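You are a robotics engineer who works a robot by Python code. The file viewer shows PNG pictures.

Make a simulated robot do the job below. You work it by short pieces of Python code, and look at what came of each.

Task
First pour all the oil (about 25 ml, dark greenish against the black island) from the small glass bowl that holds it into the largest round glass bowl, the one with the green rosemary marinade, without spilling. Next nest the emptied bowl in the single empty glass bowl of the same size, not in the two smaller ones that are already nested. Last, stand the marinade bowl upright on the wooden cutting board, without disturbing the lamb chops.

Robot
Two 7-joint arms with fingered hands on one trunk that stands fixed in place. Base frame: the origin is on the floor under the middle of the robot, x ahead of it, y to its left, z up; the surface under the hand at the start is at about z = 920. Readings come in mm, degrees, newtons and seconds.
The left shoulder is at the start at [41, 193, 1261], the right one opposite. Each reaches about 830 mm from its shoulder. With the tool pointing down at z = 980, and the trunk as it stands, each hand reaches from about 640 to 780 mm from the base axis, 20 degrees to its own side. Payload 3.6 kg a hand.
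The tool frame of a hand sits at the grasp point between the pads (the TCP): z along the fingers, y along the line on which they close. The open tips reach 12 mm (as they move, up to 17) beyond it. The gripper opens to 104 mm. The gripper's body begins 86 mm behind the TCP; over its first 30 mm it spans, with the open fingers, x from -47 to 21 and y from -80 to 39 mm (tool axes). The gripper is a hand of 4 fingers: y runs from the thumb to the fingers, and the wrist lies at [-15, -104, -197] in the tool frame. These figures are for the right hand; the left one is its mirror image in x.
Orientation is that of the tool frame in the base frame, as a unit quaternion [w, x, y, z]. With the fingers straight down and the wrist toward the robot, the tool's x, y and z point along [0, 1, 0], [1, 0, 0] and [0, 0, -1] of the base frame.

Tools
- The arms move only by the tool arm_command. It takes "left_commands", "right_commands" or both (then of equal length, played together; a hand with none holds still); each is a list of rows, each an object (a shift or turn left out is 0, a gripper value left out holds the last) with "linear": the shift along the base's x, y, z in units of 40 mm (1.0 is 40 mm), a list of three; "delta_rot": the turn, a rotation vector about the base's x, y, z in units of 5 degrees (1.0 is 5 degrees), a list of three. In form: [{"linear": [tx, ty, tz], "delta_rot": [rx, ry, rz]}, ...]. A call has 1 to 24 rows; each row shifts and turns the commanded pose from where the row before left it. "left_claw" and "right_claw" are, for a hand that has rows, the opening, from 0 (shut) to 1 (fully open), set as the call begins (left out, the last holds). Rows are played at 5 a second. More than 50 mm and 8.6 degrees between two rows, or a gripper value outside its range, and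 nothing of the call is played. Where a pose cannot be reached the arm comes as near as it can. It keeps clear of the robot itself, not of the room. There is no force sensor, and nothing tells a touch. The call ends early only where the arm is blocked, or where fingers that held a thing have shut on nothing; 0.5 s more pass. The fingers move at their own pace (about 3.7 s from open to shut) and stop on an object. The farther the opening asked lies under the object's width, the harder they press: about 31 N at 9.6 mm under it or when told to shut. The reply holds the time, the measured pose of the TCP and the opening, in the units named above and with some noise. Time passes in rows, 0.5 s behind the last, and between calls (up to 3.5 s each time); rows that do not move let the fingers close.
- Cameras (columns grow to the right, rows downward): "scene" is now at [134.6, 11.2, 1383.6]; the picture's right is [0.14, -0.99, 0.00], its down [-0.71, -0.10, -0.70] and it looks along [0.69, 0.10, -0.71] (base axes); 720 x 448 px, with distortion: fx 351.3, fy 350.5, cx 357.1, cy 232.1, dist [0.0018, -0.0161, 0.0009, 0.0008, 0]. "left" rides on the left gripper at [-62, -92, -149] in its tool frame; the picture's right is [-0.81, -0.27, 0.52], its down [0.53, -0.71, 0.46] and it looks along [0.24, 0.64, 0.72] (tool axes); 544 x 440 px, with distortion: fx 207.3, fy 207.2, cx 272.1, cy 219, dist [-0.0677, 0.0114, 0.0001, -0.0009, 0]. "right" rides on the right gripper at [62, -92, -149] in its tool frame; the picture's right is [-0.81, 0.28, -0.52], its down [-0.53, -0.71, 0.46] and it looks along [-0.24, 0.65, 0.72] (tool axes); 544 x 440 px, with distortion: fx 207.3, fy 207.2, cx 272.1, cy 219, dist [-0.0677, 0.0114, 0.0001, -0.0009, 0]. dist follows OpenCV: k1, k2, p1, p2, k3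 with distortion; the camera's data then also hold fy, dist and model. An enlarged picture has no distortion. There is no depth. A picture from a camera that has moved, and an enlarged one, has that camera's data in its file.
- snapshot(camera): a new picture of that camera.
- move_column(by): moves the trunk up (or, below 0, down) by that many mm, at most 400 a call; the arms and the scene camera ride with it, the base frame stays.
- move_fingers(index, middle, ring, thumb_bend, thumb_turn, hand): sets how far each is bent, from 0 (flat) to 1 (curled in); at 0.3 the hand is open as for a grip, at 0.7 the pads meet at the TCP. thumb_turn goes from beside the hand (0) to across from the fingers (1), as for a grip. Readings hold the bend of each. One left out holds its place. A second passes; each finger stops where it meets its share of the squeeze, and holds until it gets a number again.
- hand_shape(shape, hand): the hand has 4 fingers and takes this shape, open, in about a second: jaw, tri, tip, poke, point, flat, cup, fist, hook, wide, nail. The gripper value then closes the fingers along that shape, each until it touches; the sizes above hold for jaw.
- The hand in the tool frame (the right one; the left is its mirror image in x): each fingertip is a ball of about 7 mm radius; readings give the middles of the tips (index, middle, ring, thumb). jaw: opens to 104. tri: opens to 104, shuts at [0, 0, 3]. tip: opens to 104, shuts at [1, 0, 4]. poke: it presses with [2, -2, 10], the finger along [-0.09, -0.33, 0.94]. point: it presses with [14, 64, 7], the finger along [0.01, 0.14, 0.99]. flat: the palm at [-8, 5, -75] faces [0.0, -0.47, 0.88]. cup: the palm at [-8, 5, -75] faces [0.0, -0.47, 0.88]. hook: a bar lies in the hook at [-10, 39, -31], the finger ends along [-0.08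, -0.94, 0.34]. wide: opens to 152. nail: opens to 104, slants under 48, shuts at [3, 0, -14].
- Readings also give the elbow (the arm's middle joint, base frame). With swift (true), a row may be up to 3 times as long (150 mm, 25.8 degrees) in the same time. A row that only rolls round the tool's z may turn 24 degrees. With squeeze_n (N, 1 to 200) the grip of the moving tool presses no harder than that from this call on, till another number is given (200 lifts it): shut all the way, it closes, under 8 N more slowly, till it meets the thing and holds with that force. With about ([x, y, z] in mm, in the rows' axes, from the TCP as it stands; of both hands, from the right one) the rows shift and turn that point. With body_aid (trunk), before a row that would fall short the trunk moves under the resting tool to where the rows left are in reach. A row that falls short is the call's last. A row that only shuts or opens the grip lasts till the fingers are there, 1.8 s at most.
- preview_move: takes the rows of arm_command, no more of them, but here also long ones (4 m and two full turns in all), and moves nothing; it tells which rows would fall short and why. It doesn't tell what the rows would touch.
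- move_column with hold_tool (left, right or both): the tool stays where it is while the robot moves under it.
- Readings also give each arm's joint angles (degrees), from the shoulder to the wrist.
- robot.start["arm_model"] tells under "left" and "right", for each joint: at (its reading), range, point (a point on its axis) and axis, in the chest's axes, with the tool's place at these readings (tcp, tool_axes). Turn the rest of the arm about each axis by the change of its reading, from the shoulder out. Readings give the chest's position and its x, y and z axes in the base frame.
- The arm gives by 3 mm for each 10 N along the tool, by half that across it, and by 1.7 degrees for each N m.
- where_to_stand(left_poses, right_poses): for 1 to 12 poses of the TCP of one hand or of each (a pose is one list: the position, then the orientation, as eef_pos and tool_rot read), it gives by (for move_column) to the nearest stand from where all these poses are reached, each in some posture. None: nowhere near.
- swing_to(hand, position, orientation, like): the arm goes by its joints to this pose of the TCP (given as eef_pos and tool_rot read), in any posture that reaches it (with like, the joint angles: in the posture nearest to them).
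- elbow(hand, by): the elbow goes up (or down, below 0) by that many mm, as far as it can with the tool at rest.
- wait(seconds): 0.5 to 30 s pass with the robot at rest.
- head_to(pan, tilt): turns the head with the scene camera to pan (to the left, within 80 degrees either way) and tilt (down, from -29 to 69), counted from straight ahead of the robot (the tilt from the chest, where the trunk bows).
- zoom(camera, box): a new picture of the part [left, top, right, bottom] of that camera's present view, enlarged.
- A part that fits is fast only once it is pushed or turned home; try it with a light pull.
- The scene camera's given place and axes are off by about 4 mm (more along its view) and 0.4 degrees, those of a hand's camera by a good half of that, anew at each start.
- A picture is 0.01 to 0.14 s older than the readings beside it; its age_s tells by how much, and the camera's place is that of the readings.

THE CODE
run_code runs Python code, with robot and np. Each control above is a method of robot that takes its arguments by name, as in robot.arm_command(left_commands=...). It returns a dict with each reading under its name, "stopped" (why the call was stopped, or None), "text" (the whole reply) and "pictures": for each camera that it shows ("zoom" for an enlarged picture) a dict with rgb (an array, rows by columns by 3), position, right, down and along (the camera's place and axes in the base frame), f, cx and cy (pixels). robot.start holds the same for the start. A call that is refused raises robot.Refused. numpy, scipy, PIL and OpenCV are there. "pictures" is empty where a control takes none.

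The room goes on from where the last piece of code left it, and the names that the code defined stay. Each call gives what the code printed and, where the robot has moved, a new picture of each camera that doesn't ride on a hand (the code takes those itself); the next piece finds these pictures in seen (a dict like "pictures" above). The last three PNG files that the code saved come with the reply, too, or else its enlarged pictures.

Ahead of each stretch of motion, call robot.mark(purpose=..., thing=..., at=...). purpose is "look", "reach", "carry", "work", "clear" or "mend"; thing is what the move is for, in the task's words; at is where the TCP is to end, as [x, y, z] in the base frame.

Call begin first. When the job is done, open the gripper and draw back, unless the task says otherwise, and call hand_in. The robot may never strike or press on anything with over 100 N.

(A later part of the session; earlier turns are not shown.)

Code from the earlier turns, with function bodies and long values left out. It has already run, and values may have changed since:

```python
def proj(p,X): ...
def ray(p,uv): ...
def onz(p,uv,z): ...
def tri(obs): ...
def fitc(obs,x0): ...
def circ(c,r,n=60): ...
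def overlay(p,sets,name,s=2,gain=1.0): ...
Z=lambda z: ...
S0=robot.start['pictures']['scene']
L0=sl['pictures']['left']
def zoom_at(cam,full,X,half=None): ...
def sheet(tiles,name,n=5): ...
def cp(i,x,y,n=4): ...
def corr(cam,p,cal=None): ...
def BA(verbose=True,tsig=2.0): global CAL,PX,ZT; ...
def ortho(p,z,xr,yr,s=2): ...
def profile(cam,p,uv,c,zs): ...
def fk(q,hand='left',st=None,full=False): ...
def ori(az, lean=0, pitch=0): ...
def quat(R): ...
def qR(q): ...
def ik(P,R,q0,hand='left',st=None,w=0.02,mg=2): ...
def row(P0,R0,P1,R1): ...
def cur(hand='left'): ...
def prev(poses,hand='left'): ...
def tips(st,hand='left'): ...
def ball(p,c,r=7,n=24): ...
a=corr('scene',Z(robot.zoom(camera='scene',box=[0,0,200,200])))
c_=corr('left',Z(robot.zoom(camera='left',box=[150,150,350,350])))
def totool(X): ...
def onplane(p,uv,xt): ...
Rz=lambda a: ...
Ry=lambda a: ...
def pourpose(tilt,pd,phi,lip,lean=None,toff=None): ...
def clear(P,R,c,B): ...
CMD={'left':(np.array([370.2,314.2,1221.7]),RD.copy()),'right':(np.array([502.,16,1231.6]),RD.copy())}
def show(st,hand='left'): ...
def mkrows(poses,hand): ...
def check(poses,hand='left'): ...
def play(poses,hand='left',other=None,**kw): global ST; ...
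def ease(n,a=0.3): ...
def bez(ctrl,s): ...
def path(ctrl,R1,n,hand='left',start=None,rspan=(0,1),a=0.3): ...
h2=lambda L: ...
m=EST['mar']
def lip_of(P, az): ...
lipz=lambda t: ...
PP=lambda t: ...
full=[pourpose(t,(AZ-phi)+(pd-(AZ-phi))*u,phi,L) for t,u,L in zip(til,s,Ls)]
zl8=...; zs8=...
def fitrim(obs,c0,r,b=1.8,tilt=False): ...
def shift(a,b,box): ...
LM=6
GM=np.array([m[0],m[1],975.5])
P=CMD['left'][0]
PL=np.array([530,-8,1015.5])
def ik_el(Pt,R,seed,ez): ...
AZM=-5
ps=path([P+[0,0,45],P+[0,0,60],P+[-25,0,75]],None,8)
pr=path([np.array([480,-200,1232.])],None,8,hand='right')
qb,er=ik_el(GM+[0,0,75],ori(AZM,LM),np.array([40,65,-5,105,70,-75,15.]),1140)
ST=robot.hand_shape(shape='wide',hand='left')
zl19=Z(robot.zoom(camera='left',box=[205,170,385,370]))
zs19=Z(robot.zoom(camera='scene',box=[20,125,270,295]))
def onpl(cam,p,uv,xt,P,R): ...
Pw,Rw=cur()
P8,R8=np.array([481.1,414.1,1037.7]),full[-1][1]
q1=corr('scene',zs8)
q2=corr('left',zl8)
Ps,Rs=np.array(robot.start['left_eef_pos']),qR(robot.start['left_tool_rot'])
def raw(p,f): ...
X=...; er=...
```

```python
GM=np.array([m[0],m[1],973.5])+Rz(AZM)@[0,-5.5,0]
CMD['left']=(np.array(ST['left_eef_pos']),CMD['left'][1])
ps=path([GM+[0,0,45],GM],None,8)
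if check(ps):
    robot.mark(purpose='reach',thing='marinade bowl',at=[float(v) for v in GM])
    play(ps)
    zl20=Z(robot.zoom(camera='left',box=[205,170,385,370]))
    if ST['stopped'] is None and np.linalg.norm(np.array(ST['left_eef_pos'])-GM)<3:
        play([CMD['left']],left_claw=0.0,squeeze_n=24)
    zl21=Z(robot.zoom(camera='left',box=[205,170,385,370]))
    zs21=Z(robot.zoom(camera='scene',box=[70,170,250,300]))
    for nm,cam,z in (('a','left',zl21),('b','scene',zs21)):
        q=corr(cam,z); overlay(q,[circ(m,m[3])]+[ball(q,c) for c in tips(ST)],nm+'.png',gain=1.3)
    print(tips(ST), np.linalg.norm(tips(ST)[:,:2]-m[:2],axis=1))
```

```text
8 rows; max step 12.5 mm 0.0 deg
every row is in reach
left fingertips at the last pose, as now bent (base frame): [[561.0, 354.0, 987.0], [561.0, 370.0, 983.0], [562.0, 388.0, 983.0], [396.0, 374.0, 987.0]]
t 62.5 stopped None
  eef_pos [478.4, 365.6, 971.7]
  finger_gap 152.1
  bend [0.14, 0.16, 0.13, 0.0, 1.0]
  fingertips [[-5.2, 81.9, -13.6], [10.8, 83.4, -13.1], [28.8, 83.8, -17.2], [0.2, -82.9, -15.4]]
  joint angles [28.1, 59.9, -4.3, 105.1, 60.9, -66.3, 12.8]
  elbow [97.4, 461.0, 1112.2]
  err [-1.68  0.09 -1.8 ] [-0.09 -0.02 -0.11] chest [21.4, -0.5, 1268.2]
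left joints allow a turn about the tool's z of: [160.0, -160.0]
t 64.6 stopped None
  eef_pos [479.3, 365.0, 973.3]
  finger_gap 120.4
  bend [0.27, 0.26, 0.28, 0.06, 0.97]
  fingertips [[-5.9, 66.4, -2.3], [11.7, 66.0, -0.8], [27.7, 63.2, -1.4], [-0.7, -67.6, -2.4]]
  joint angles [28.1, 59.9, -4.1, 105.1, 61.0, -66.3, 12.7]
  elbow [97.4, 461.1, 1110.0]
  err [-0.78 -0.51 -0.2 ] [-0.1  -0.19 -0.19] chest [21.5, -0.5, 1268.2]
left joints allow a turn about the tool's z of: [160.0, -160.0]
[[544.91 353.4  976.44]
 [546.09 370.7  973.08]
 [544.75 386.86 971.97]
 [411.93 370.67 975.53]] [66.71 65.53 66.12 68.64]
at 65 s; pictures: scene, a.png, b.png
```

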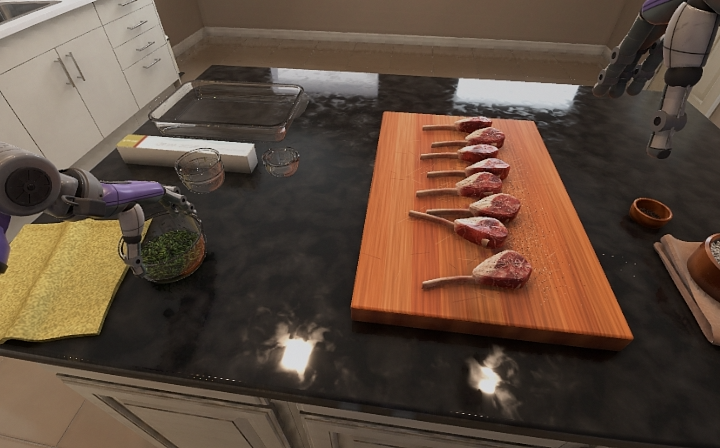

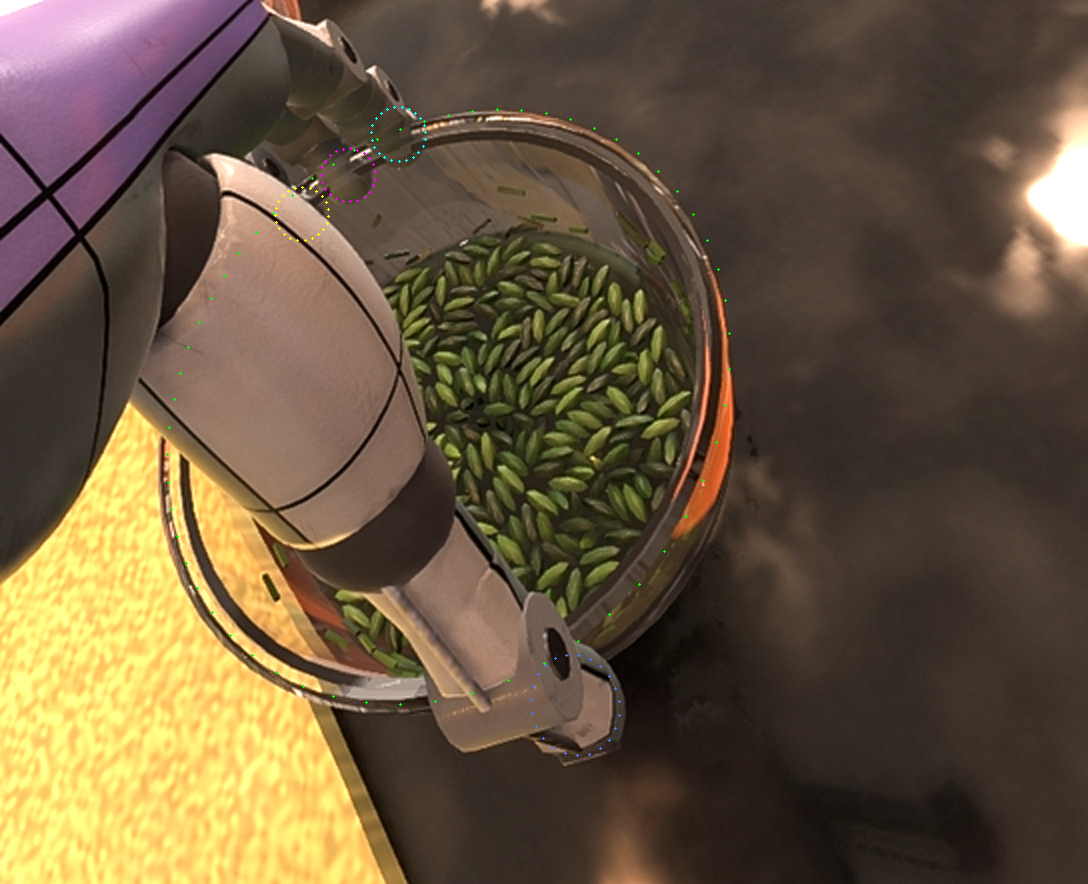

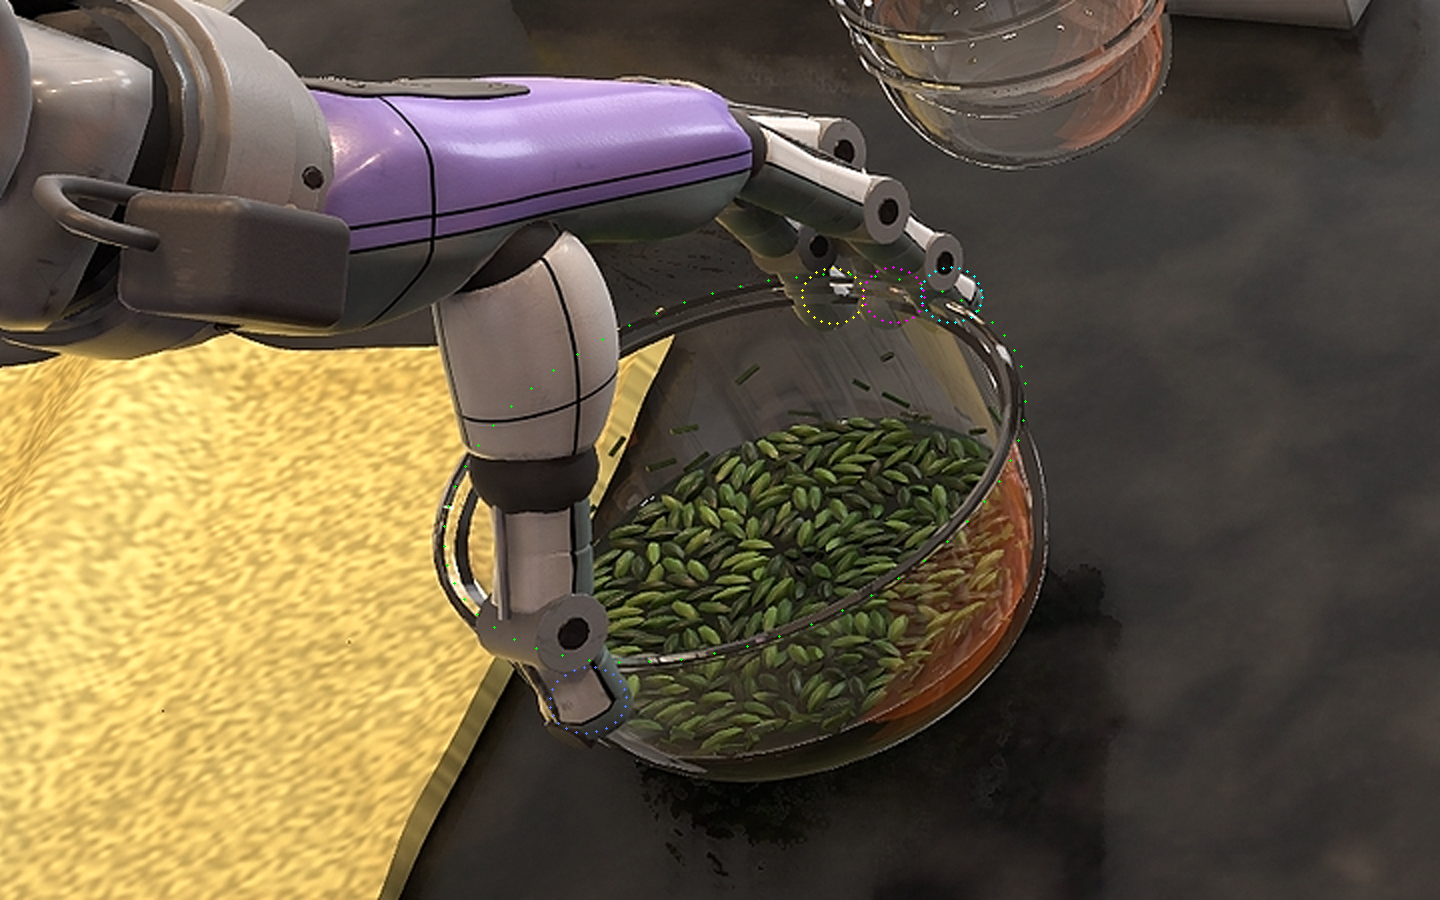

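```python
AZP=-25
robot.mark(purpose='carry',thing='marinade bowl, onto the cutting board',at=[530.,-14.,1013.])
CMD['left']=(np.array([478.8,365.3,972.5]),CMD['left'][1])
play(path([CMD['left'][0]+[0,0,15]],None,5))
zl22=Z(robot.zoom(camera='left',box=[205,170,385,370]))
zs22=Z(robot.zoom(camera='scene',box=[70,170,250,300]))
print(shift(zl21,zl22,(440,90,640,200)),shift(zl21,zl22,(440,280,660,560)),shift(zl21,zl22,(150,450,240,640)))
overlay(zl22,[],'a.png',gain=1.3); overlay(corr('scene',zs22),[circ(m[:3]+[-1.3,0.5,ST['left_eef_pos'][2]-973.3],m[3])],'b.png',gain=1.3)
```

```text
t 66.1 stopped None
  eef_pos [479.1, 365.3, 986.4]
  finger_gap 117.7
  bend [0.26, 0.26, 0.28, 0.16, 0.97]
  fingertips [[-7.6, 67.6, -2.0], [10.8, 67.1, -0.5], [28.5, 62.6, -1.7], [-1.8, -66.5, -2.0]]
  joint angles [29.8, 60.7, -4.1, 105.8, 62.0, -68.2, 13.5]
  elbow [97.0, 463.4, 1113.7]
  err [ 0.3  0.  -1.1] [-0.08  0.14 -0.12] chest [21.8, -0.3, 1268.2]
left joints allow a turn about the tool's z of: [170.0, -160.0]
(array([-0.05,  0.32]), 0.92) (array([-1.06, -0.36]), 0.94) (array([-0.72, -2.5 ]), 0.97)
at 66 s; pictures: scene, a.png, b.png
```

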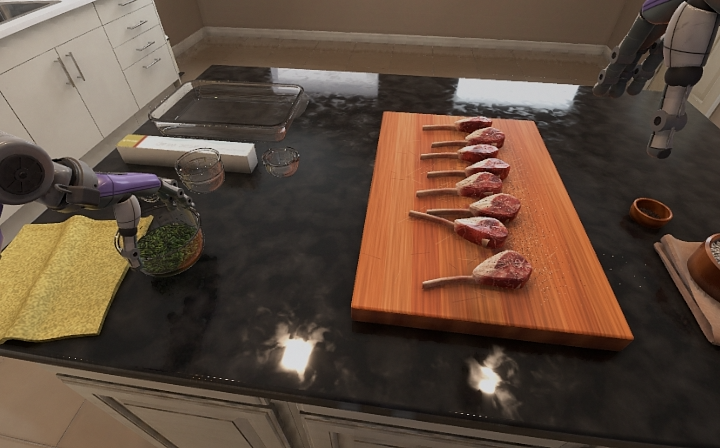

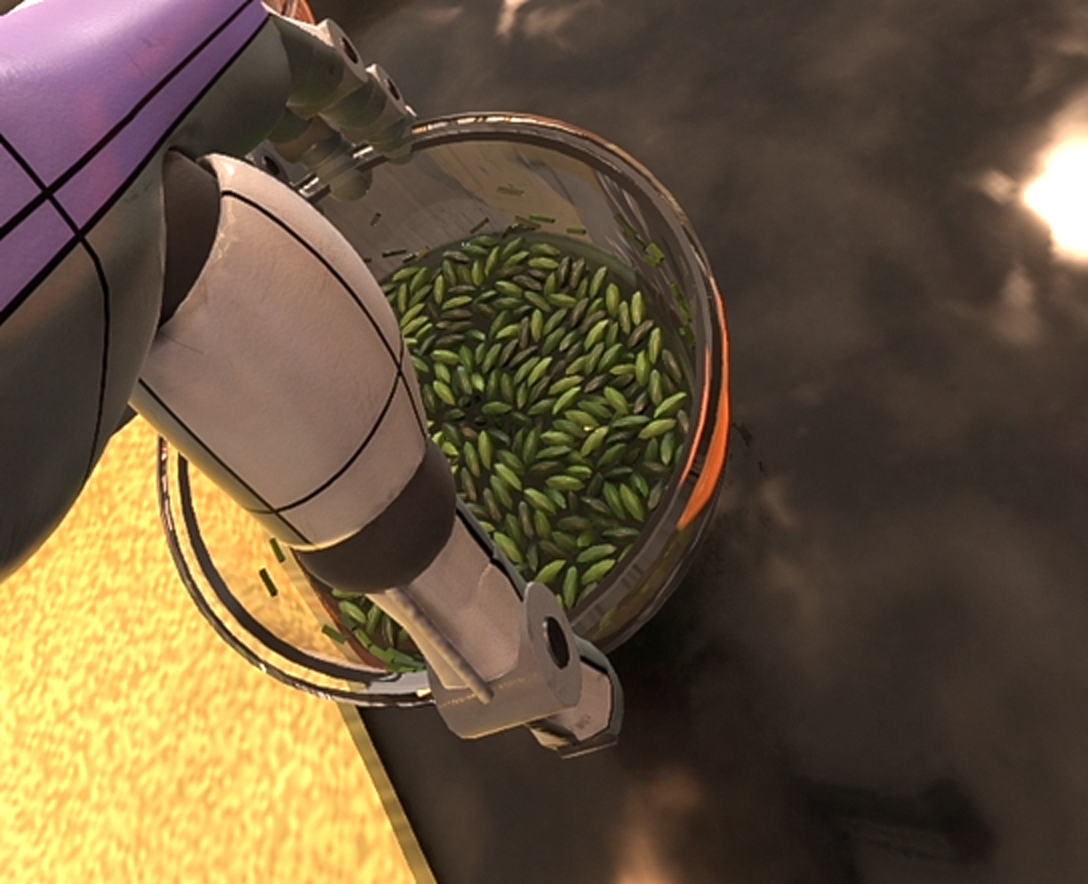

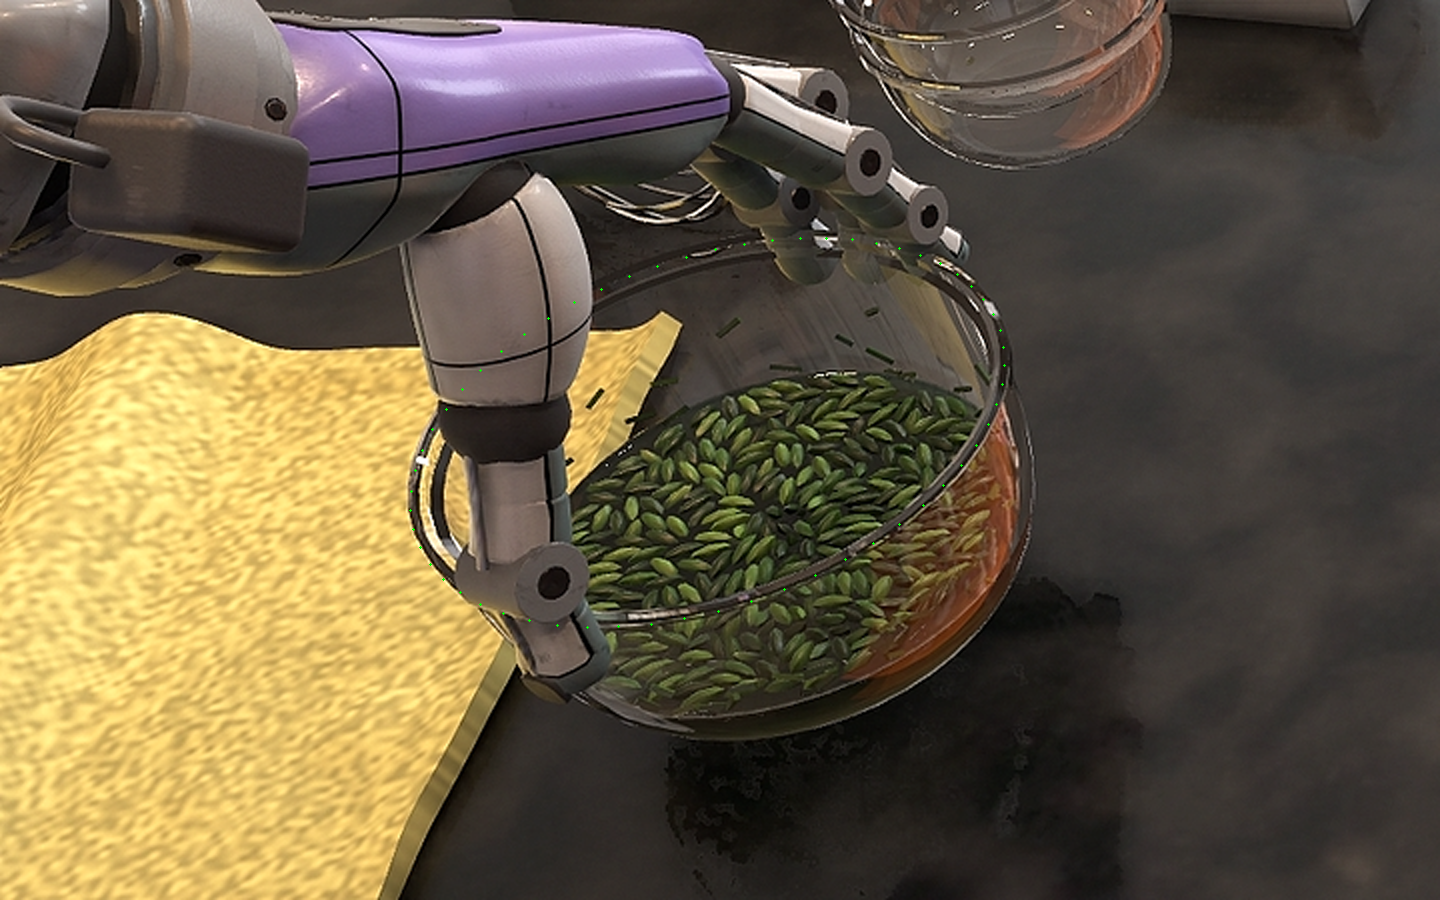

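```python
PL=np.array([526,-19,1012.5]); P=CMD['left'][0]
ps=path([P+[0,-30,60],PL+[-15,150,35],PL+[0,10,45],PL+[0,0,14]],ori(AZP,LM),23,a=0.35)
print([p.round(0).tolist() for p,r in ps])
if check(ps):
    play(ps)
    zl23=Z(robot.zoom(camera='left',box=[205,170,385,370]))
    L23=robot.snapshot(camera='left')['pictures']['left']
    zs23=Z(robot.zoom(camera='scene',box=[310,160,530,330]))
    zr23=Z(robot.zoom(camera='right',box=[0,170,220,360]))
    print(shift(zl22,zl23,(440,90,640,200)),shift(zl22,zl23,(440,280,660,560)))
    cb=np.array(ST['left_eef_pos'])+[2.9,5.9,8.7]
    for nm,cam,z in (('a','left',L23),('b','scene',zs23),('c','right',zr23)):
        overlay(corr(cam,z),[circ(cb,m[3]),circ([529,-13,960],45)],nm+'.png')
```

```text
[[479.0, 364.0, 990.0], [479.0, 360.0, 995.0], [480.0, 352.0, 1003.0], [481.0, 340.0, 1011.0], [483.0, 323.0, 1018.0], [485.0, 303.0, 1024.0], [488.0, 282.0, 1029.0], [491.0, 259.0, 1034.0], [495.0, 235.0, 1037.0], [498.0, 212.0, 1040.0], [501.0, 189.0, 1042.0], [504.0, 165.0, 1044.0], [507.0, 142.0, 1045.0], [510.0, 118.0, 1046.0], [513.0, 95.0, 1047.0], [516.0, 72.0, 1047.0], [519.0, 49.0, 1046.0], [521.0, 29.0, 1044.0], [523.0, 11.0, 1042.0], [525.0, -3.0, 1038.0], [526.0, -13.0, 1033.0], [526.0, -18.0, 1029.0], [526.0, -19.0, 1026.0]]
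23 rows; max step 23.7 mm 1.2 deg
every row is in reach
left fingertips at the last pose, as now bent (base frame): [[584.0, -53.0, 1029.0], [592.0, -37.0, 1027.0], [595.0, -20.0, 1026.0], [466.0, 8.0, 1029.0]]
t 71.1 stopped None
  eef_pos [525.7, -17.5, 1026.5]
  finger_gap 118.4
  bend [0.27, 0.26, 0.28, 0.13, 0.97]
  fingertips [[-5.9, 66.3, -2.4], [11.2, 66.1, -1.3], [27.3, 62.3, -1.0], [-0.3, -67.1, -2.8]]
  joint angles [68.2, 15.9, -44.3, 100.6, 37.2, -87.5, 30.5]
  elbow [291.6, 259.2, 1082.6]
  err [-0.3  1.5  0. ] [-0.2   0.14  0.21] chest [21.7, -0.4, 1268.2]
left joints allow a turn about the tool's z of: [110.0, -50.0]
Traceback (most recent call last):
  File "code34", line 11, in <module>
    print(shift(zl22,zl23,(440,90,640,200)),shift(zl22,zl23,(440,280,660,560)))
          ~~~~~^^^^^^^^^^^^^^^^^^^^^^^^^^^^
  File "code24", line 6, in shift
    cc,W=cv2.findTransformECC(A[y0:y1,x0:x1],Bm,W,cv2.MOTION_TRANSLATION); return (W[:,2]-[x0,y0]).round(2),round(cc,2)
         ~~~~~~~~~~~~~~~~~~~~^^^^^^^^^^^^^^^^^^^^^^^^^^^^^^^^^^^^^^^^^^^^
cv2.error: OpenCV(4.12.0) /io/opencv/modules/video/src/ecc.cpp:589: error: (-7:Iterations do not converge) The algorithm stopped before its convergence. The correlation is going to be minimized. Images may be uncorrelated or non-overlapped in function 'findTransformECC'
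at 71 s; pictures: scene, 168_zoom.png, 170_zoom.png, 171_zoom.png
```

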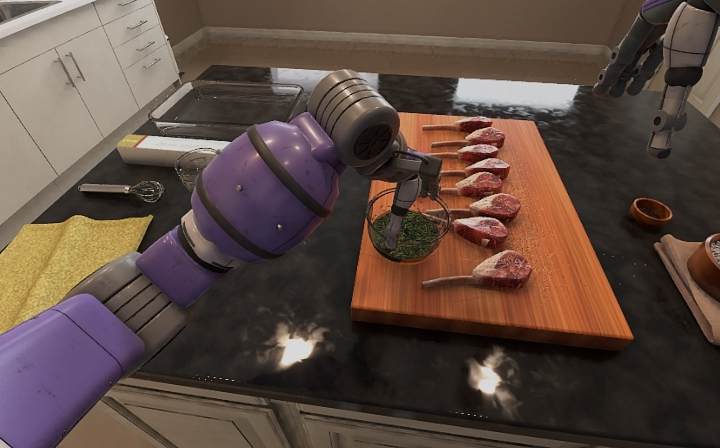

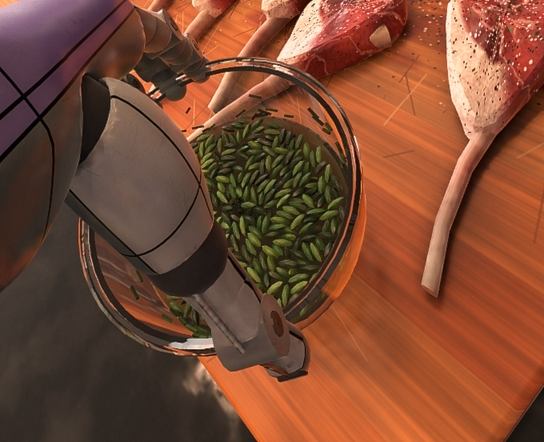

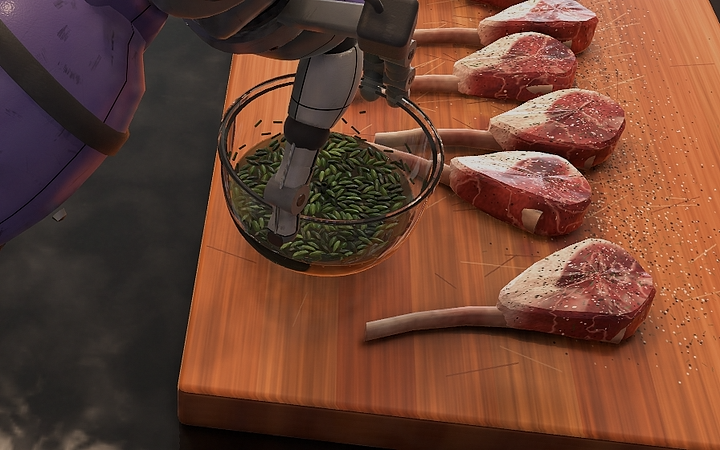

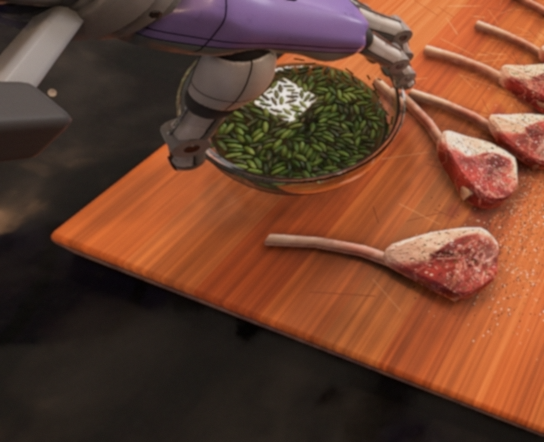

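```python
qs,ql,qr=corr('scene',zs23),corr('left',zl23),corr('right',zr23)
print(tri([(qs,(498,266)),(ql,(411,93))]),tri([(qs,(436,274)),(ql,(384,157))]),tri([(qs,(457,288)),(ql,(414,151))]))
print('tip1',tri([(qs,(366,331)),(ql,(429,291)),(qr,(265,240))]))
cb=np.array(ST['left_eef_pos'])+[2.9,5.9,8.7]
ob=[('scene',zs23,[(218,145),(225,115),(250,90),(290,74),(420,110),(438,135),(443,160),(434,190),(405,212),(360,224),(320,223),(255,200),(226,172)]),
('left',zl23,[(215,60),(250,57),(290,66),(325,88),(350,122),(361,165),(358,205),(79,230),(84,270),(103,308),(135,337),(175,353),(210,354)])]
print(cb,fitrim(ob,cb,62.76,tilt=True))
for nm,q in (('b',qs),('c',qr)):
    overlay(q,[circ(cb,m[3]),circ([529,-13,960],45)],nm+'.png')
```

```text
(array([ 516.56, -121.68,  960.42]), [np.float64(0.05928007614696775), np.float64(0.059280076147007525)]) (array([506.38, -84.05, 958.33]), [np.float64(1.1578622567708117), np.float64(1.1578622567708206)]) (array([496.11, -95.2 , 959.48]), [np.float64(1.4732750551556582), np.float64(1.4732750551556226)])
tip1 (array([450.39, -41.67, 969.36]), [np.float64(1.2025162028304797), np.float64(1.6067047338502516), np.float64(1.0124916245683886)])
[ 528.6  -11.6 1035.2] (array([ 528.51,  -12.38, 1034.73,    0.96,    0.55]), np.float64(0.6304582983364841))
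at 71 s; pictures: b.png, c.png
```

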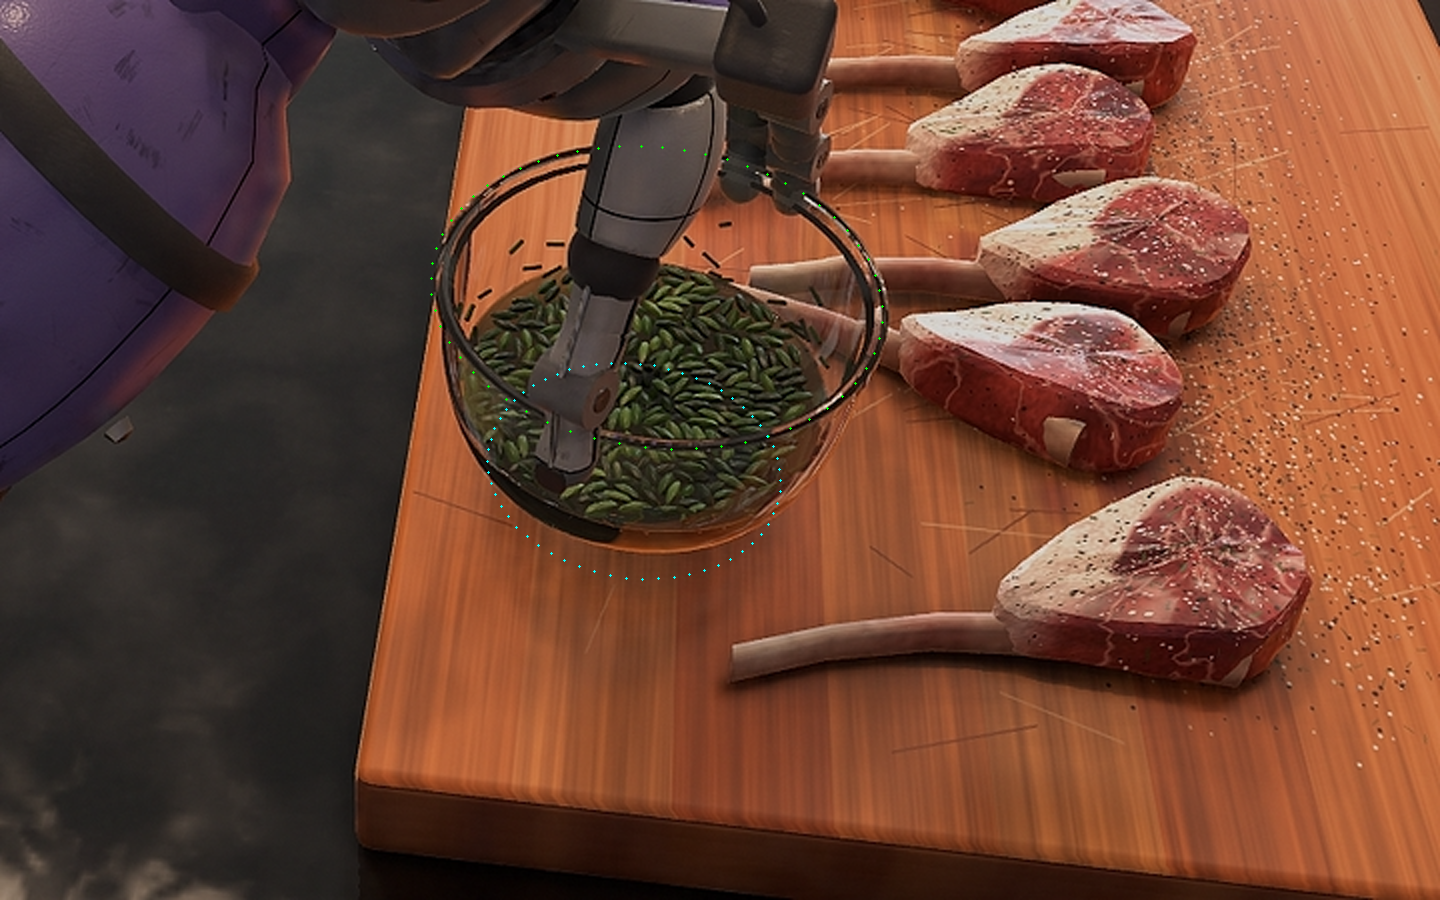

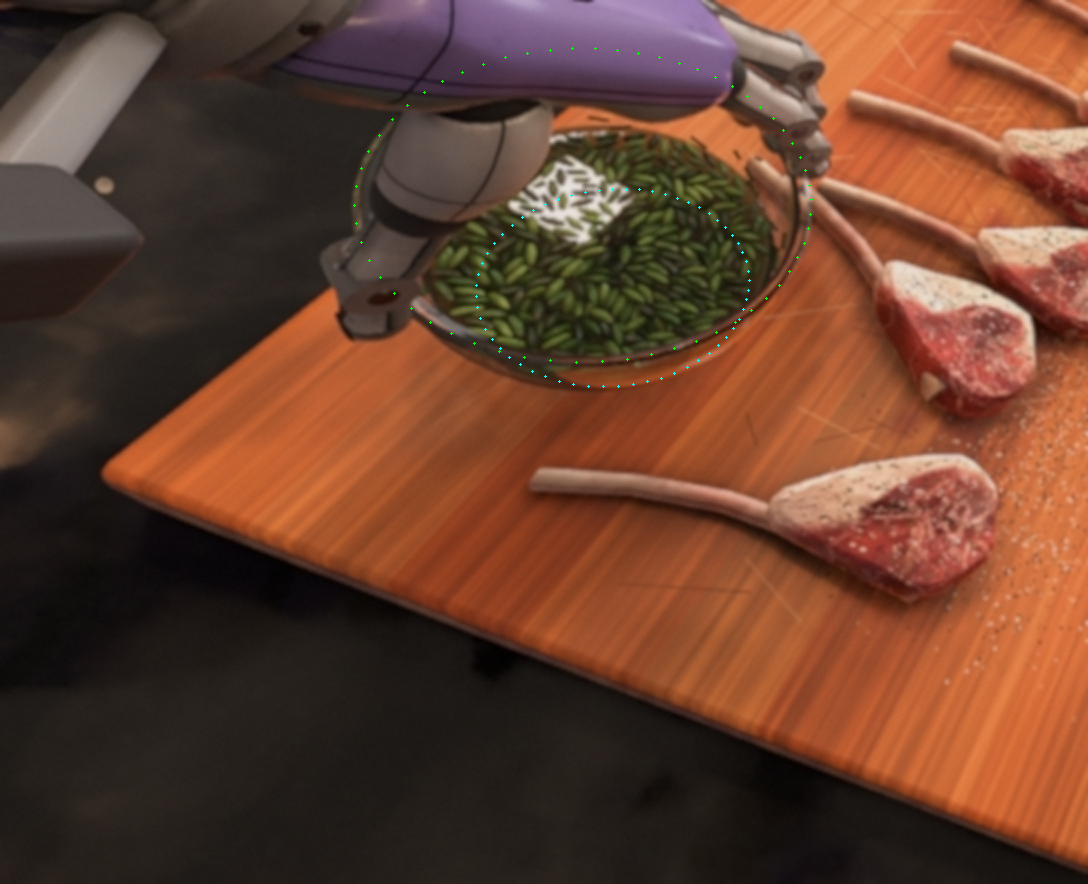

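```python
P=CMD['left'][0]
robot.mark(purpose='carry',thing='marinade bowl, onto the cutting board',at=[float(v) for v in P+[0,0,-14.5]])
play(path([P+[0,0,-14.5]],None,6))
zl24=Z(robot.zoom(camera='left',box=[205,170,385,370]))
zs24=Z(robot.zoom(camera='scene',box=[310,160,530,330]))
overlay(corr('scene',zs24),[circ([528.5,-12.4,1022],m[3])],'a.png')
if ST['left_eef_pos'][2]<1015:
    robot.mark(purpose='clear',thing='marinade bowl',at=[450.,130.,1150.])
    play([CMD['left']]*2,left_claw=1.0)
    zs25=Z(robot.zoom(camera='scene',box=[310,160,530,330]))
    overlay(corr('scene',zs25),[circ([528.5,-12.4,1022],m[3])],'b.png')
    zl25=Z(robot.zoom(camera='left',box=[205,170,385,370])); overlay(zl25,[],'c.png')
```

```text
t 72.5 stopped None
  eef_pos [526.3, -18.2, 1012.0]
  finger_gap 118.1
  bend [0.27, 0.26, 0.28, 0.13, 0.97]
  fingertips [[-5.9, 66.3, -2.4], [11.2, 66.1, -1.3], [27.3, 62.3, -1.0], [0.2, -66.4, -2.1]]
  joint angles [66.7, 16.0, -44.8, 100.0, 36.1, -85.6, 30.2]
  elbow [286.7, 257.0, 1074.2]
  err [0.3 0.8 0. ] [-0.2   0.14  0.21] chest [21.6, -0.4, 1268.2]
left joints allow a turn about the tool's z of: [110.0, -140.0]
t 74.1 stopped None
  eef_pos [526.2, -18.7, 1010.4]
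  finger_gap 152.0
  bend [0.15, 0.16, 0.13, 0.0, 1.0]
  fingertips [[-5.9, 82.2, -14.3], [10.5, 83.6, -13.1], [26.3, 83.3, -17.5], [0.2, -83.9, -15.3]]
  joint angles [66.7, 16.0, -44.9, 99.9, 36.0, -85.5, 30.1]
  elbow [286.7, 257.0, 1074.2]
  err [ 0.2  0.3 -1.6] [-0.2   0.14  0.21] chest [21.5, -0.5, 1268.2]
left joints allow a turn about the tool's z of: [110.0, -140.0]
at 74 s; pictures: scene, a.png, b.png, c.png
```

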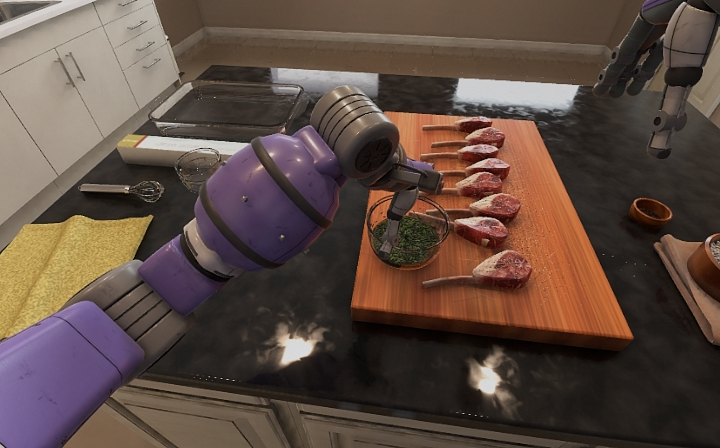

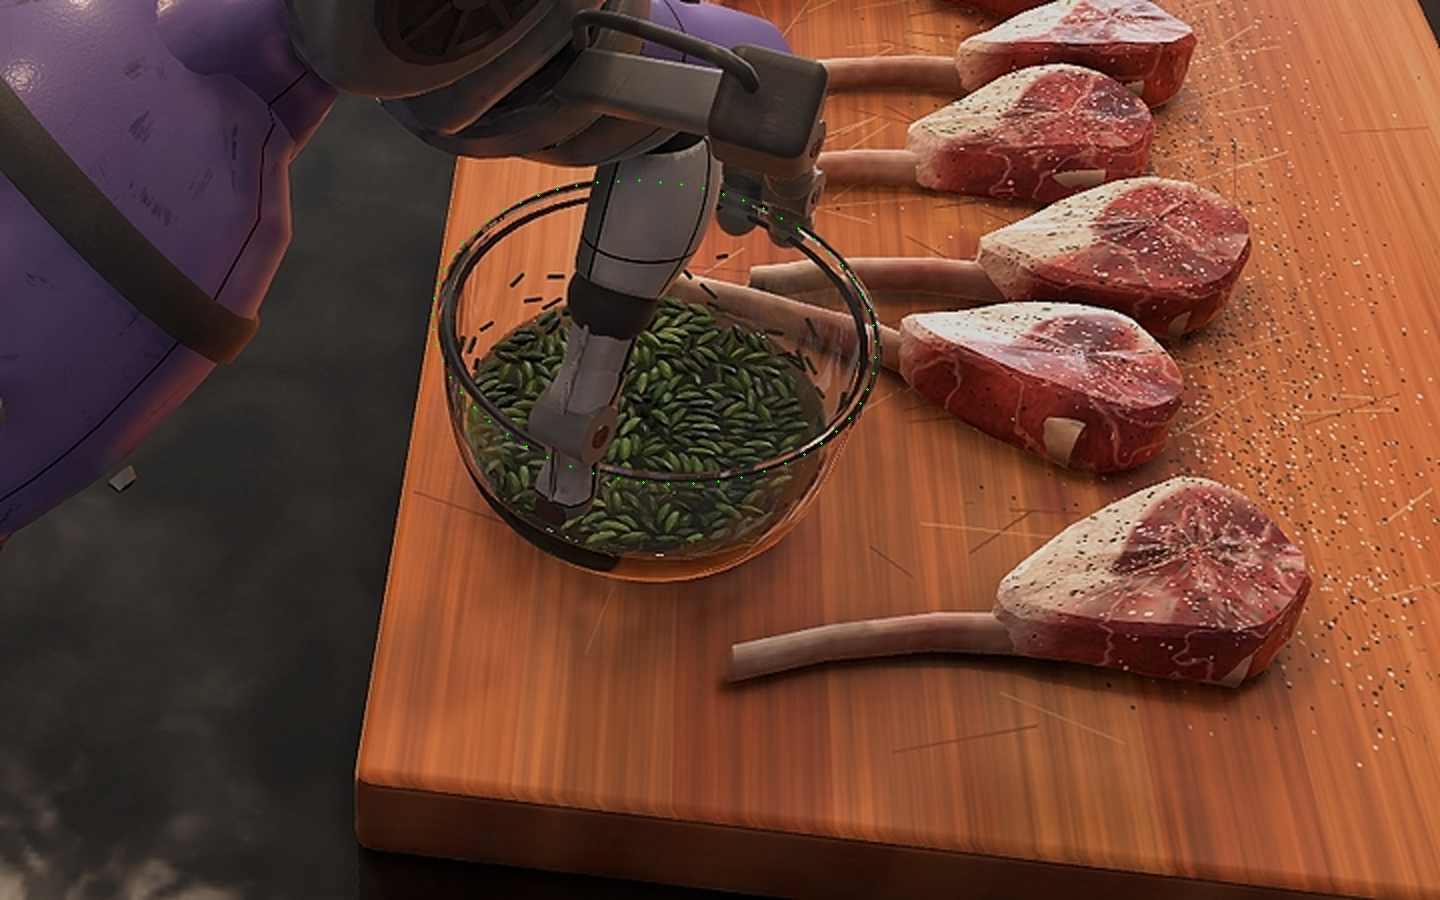

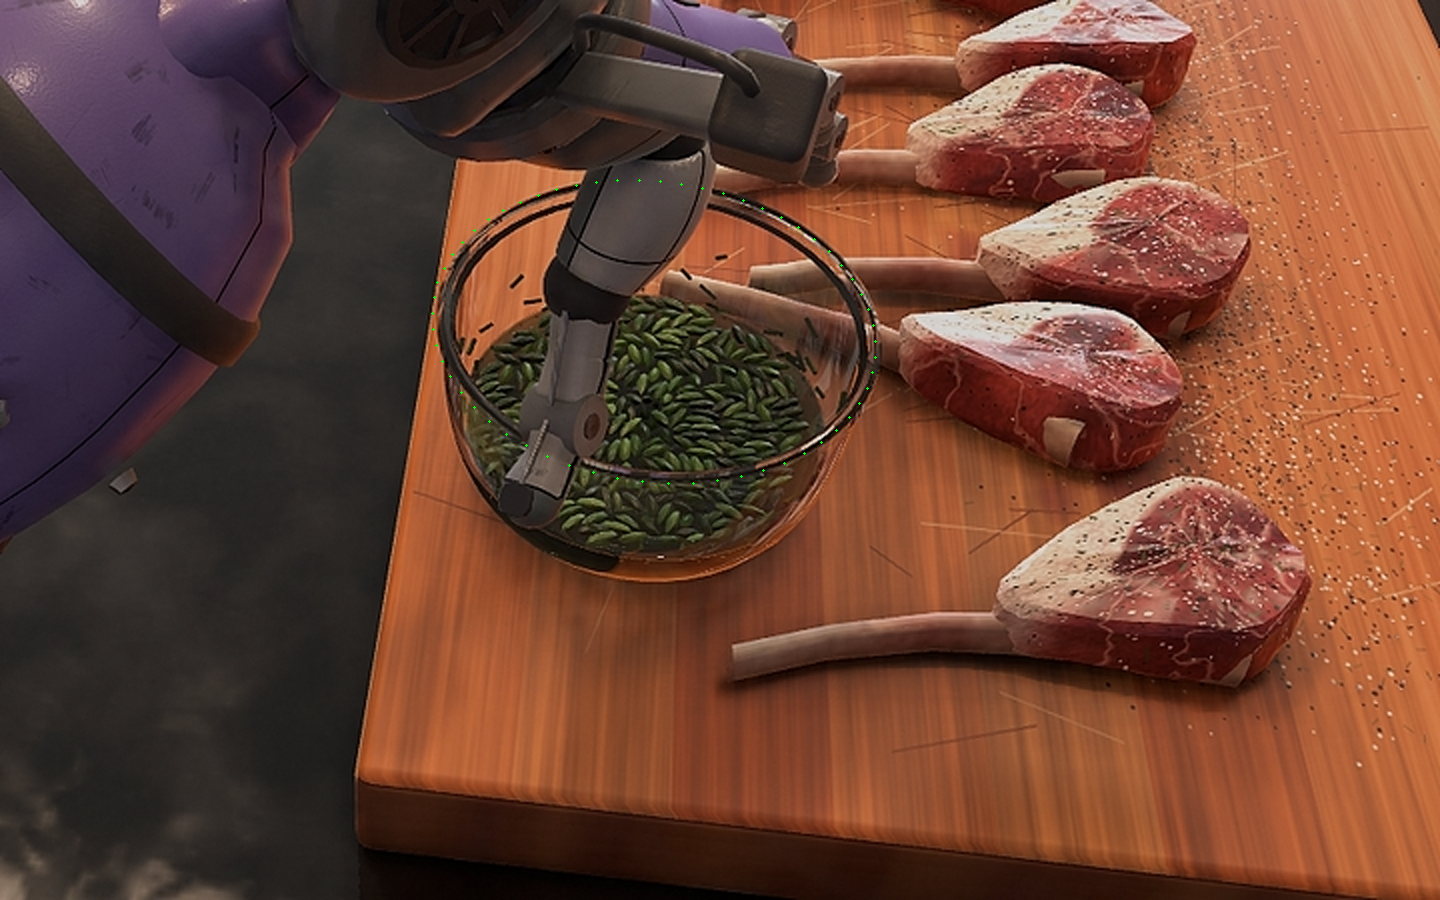

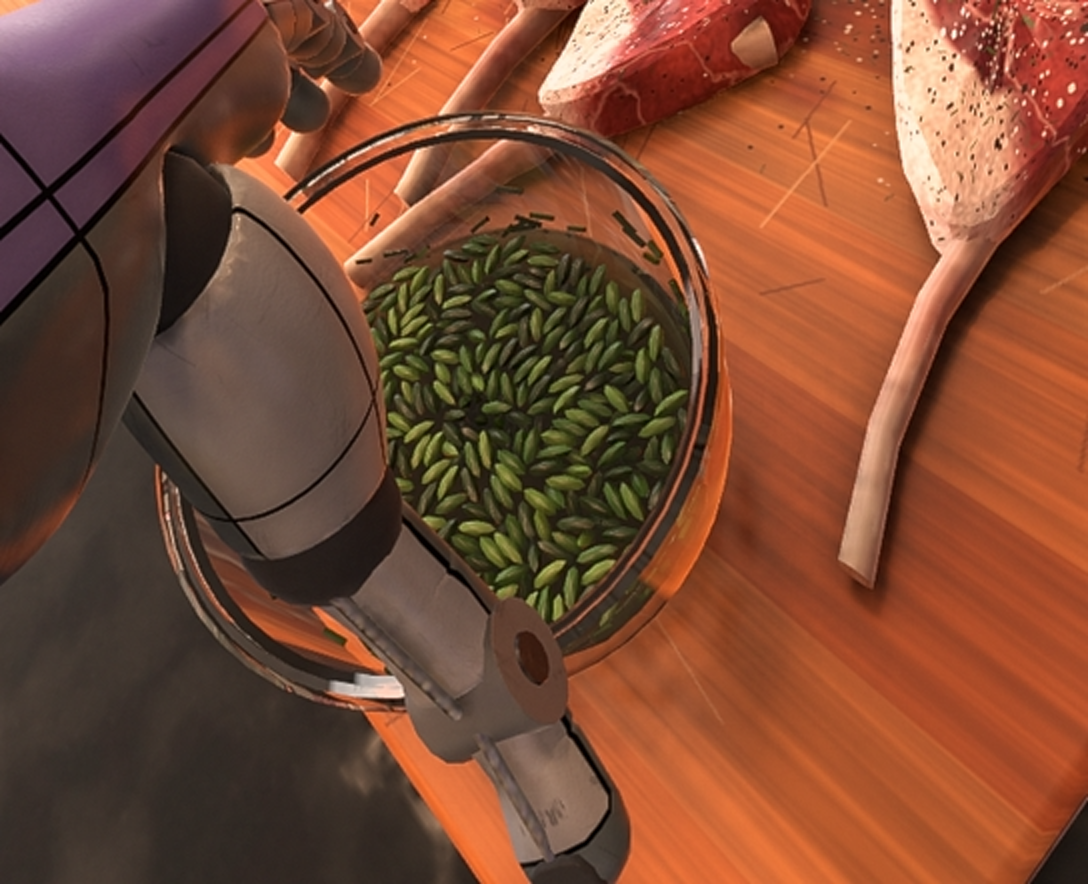

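```python
P=CMD['left'][0]; END=np.array([420,280,1190.])
ps=path([P+[0,0,120],END+[40,-140,0],END],ori(-10,0),14)
if check(ps):
    robot.mark(purpose='clear',thing='marinade bowl',at=[float(v) for v in END])
    play(ps)
    za=Z(robot.zoom(camera='scene',box=[310,100,630,340])); overlay(za,[],'a.png')
    zb2=Z(robot.zoom(camera='scene',box=[155,130,310,205])); overlay(zb2,[],'b.png',gain=1.4)
    zc=Z(robot.zoom(camera='scene',box=[0,170,290,350])); overlay(zc,[],'c.png',gain=1.5)
```

```text
14 rows; max step 36.4 mm 1.5 deg
every row is in reach
left fingertips at the last pose, as now bent (base frame): [[500.0, 260.0, 1204.0], [504.0, 276.0, 1203.0], [507.0, 292.0, 1207.0], [338.0, 295.0, 1205.0]]
t 77.3 stopped None
  eef_pos [419.1, 279.3, 1190.9]
  finger_gap 152.0
  bend [0.15, 0.16, 0.13, 0.0, 1.0]
  fingertips [[-5.9, 82.2, -14.3], [10.5, 83.6, -13.1], [26.3, 83.3, -17.5], [0.2, -83.9, -15.3]]
  joint angles [73.8, 69.1, -21.8, 125.2, 77.8, -96.0, 33.5]
  elbow [159.8, 482.0, 1216.4]
  err [-0.9 -0.7  0.9] [-0.25 -0.06 -0.23] chest [22.0, -0.7, 1267.0]
left joints allow a turn about the tool's z of: [190.0, -150.0]
at 77 s; pictures: scene, a.png, b.png, c.png
```

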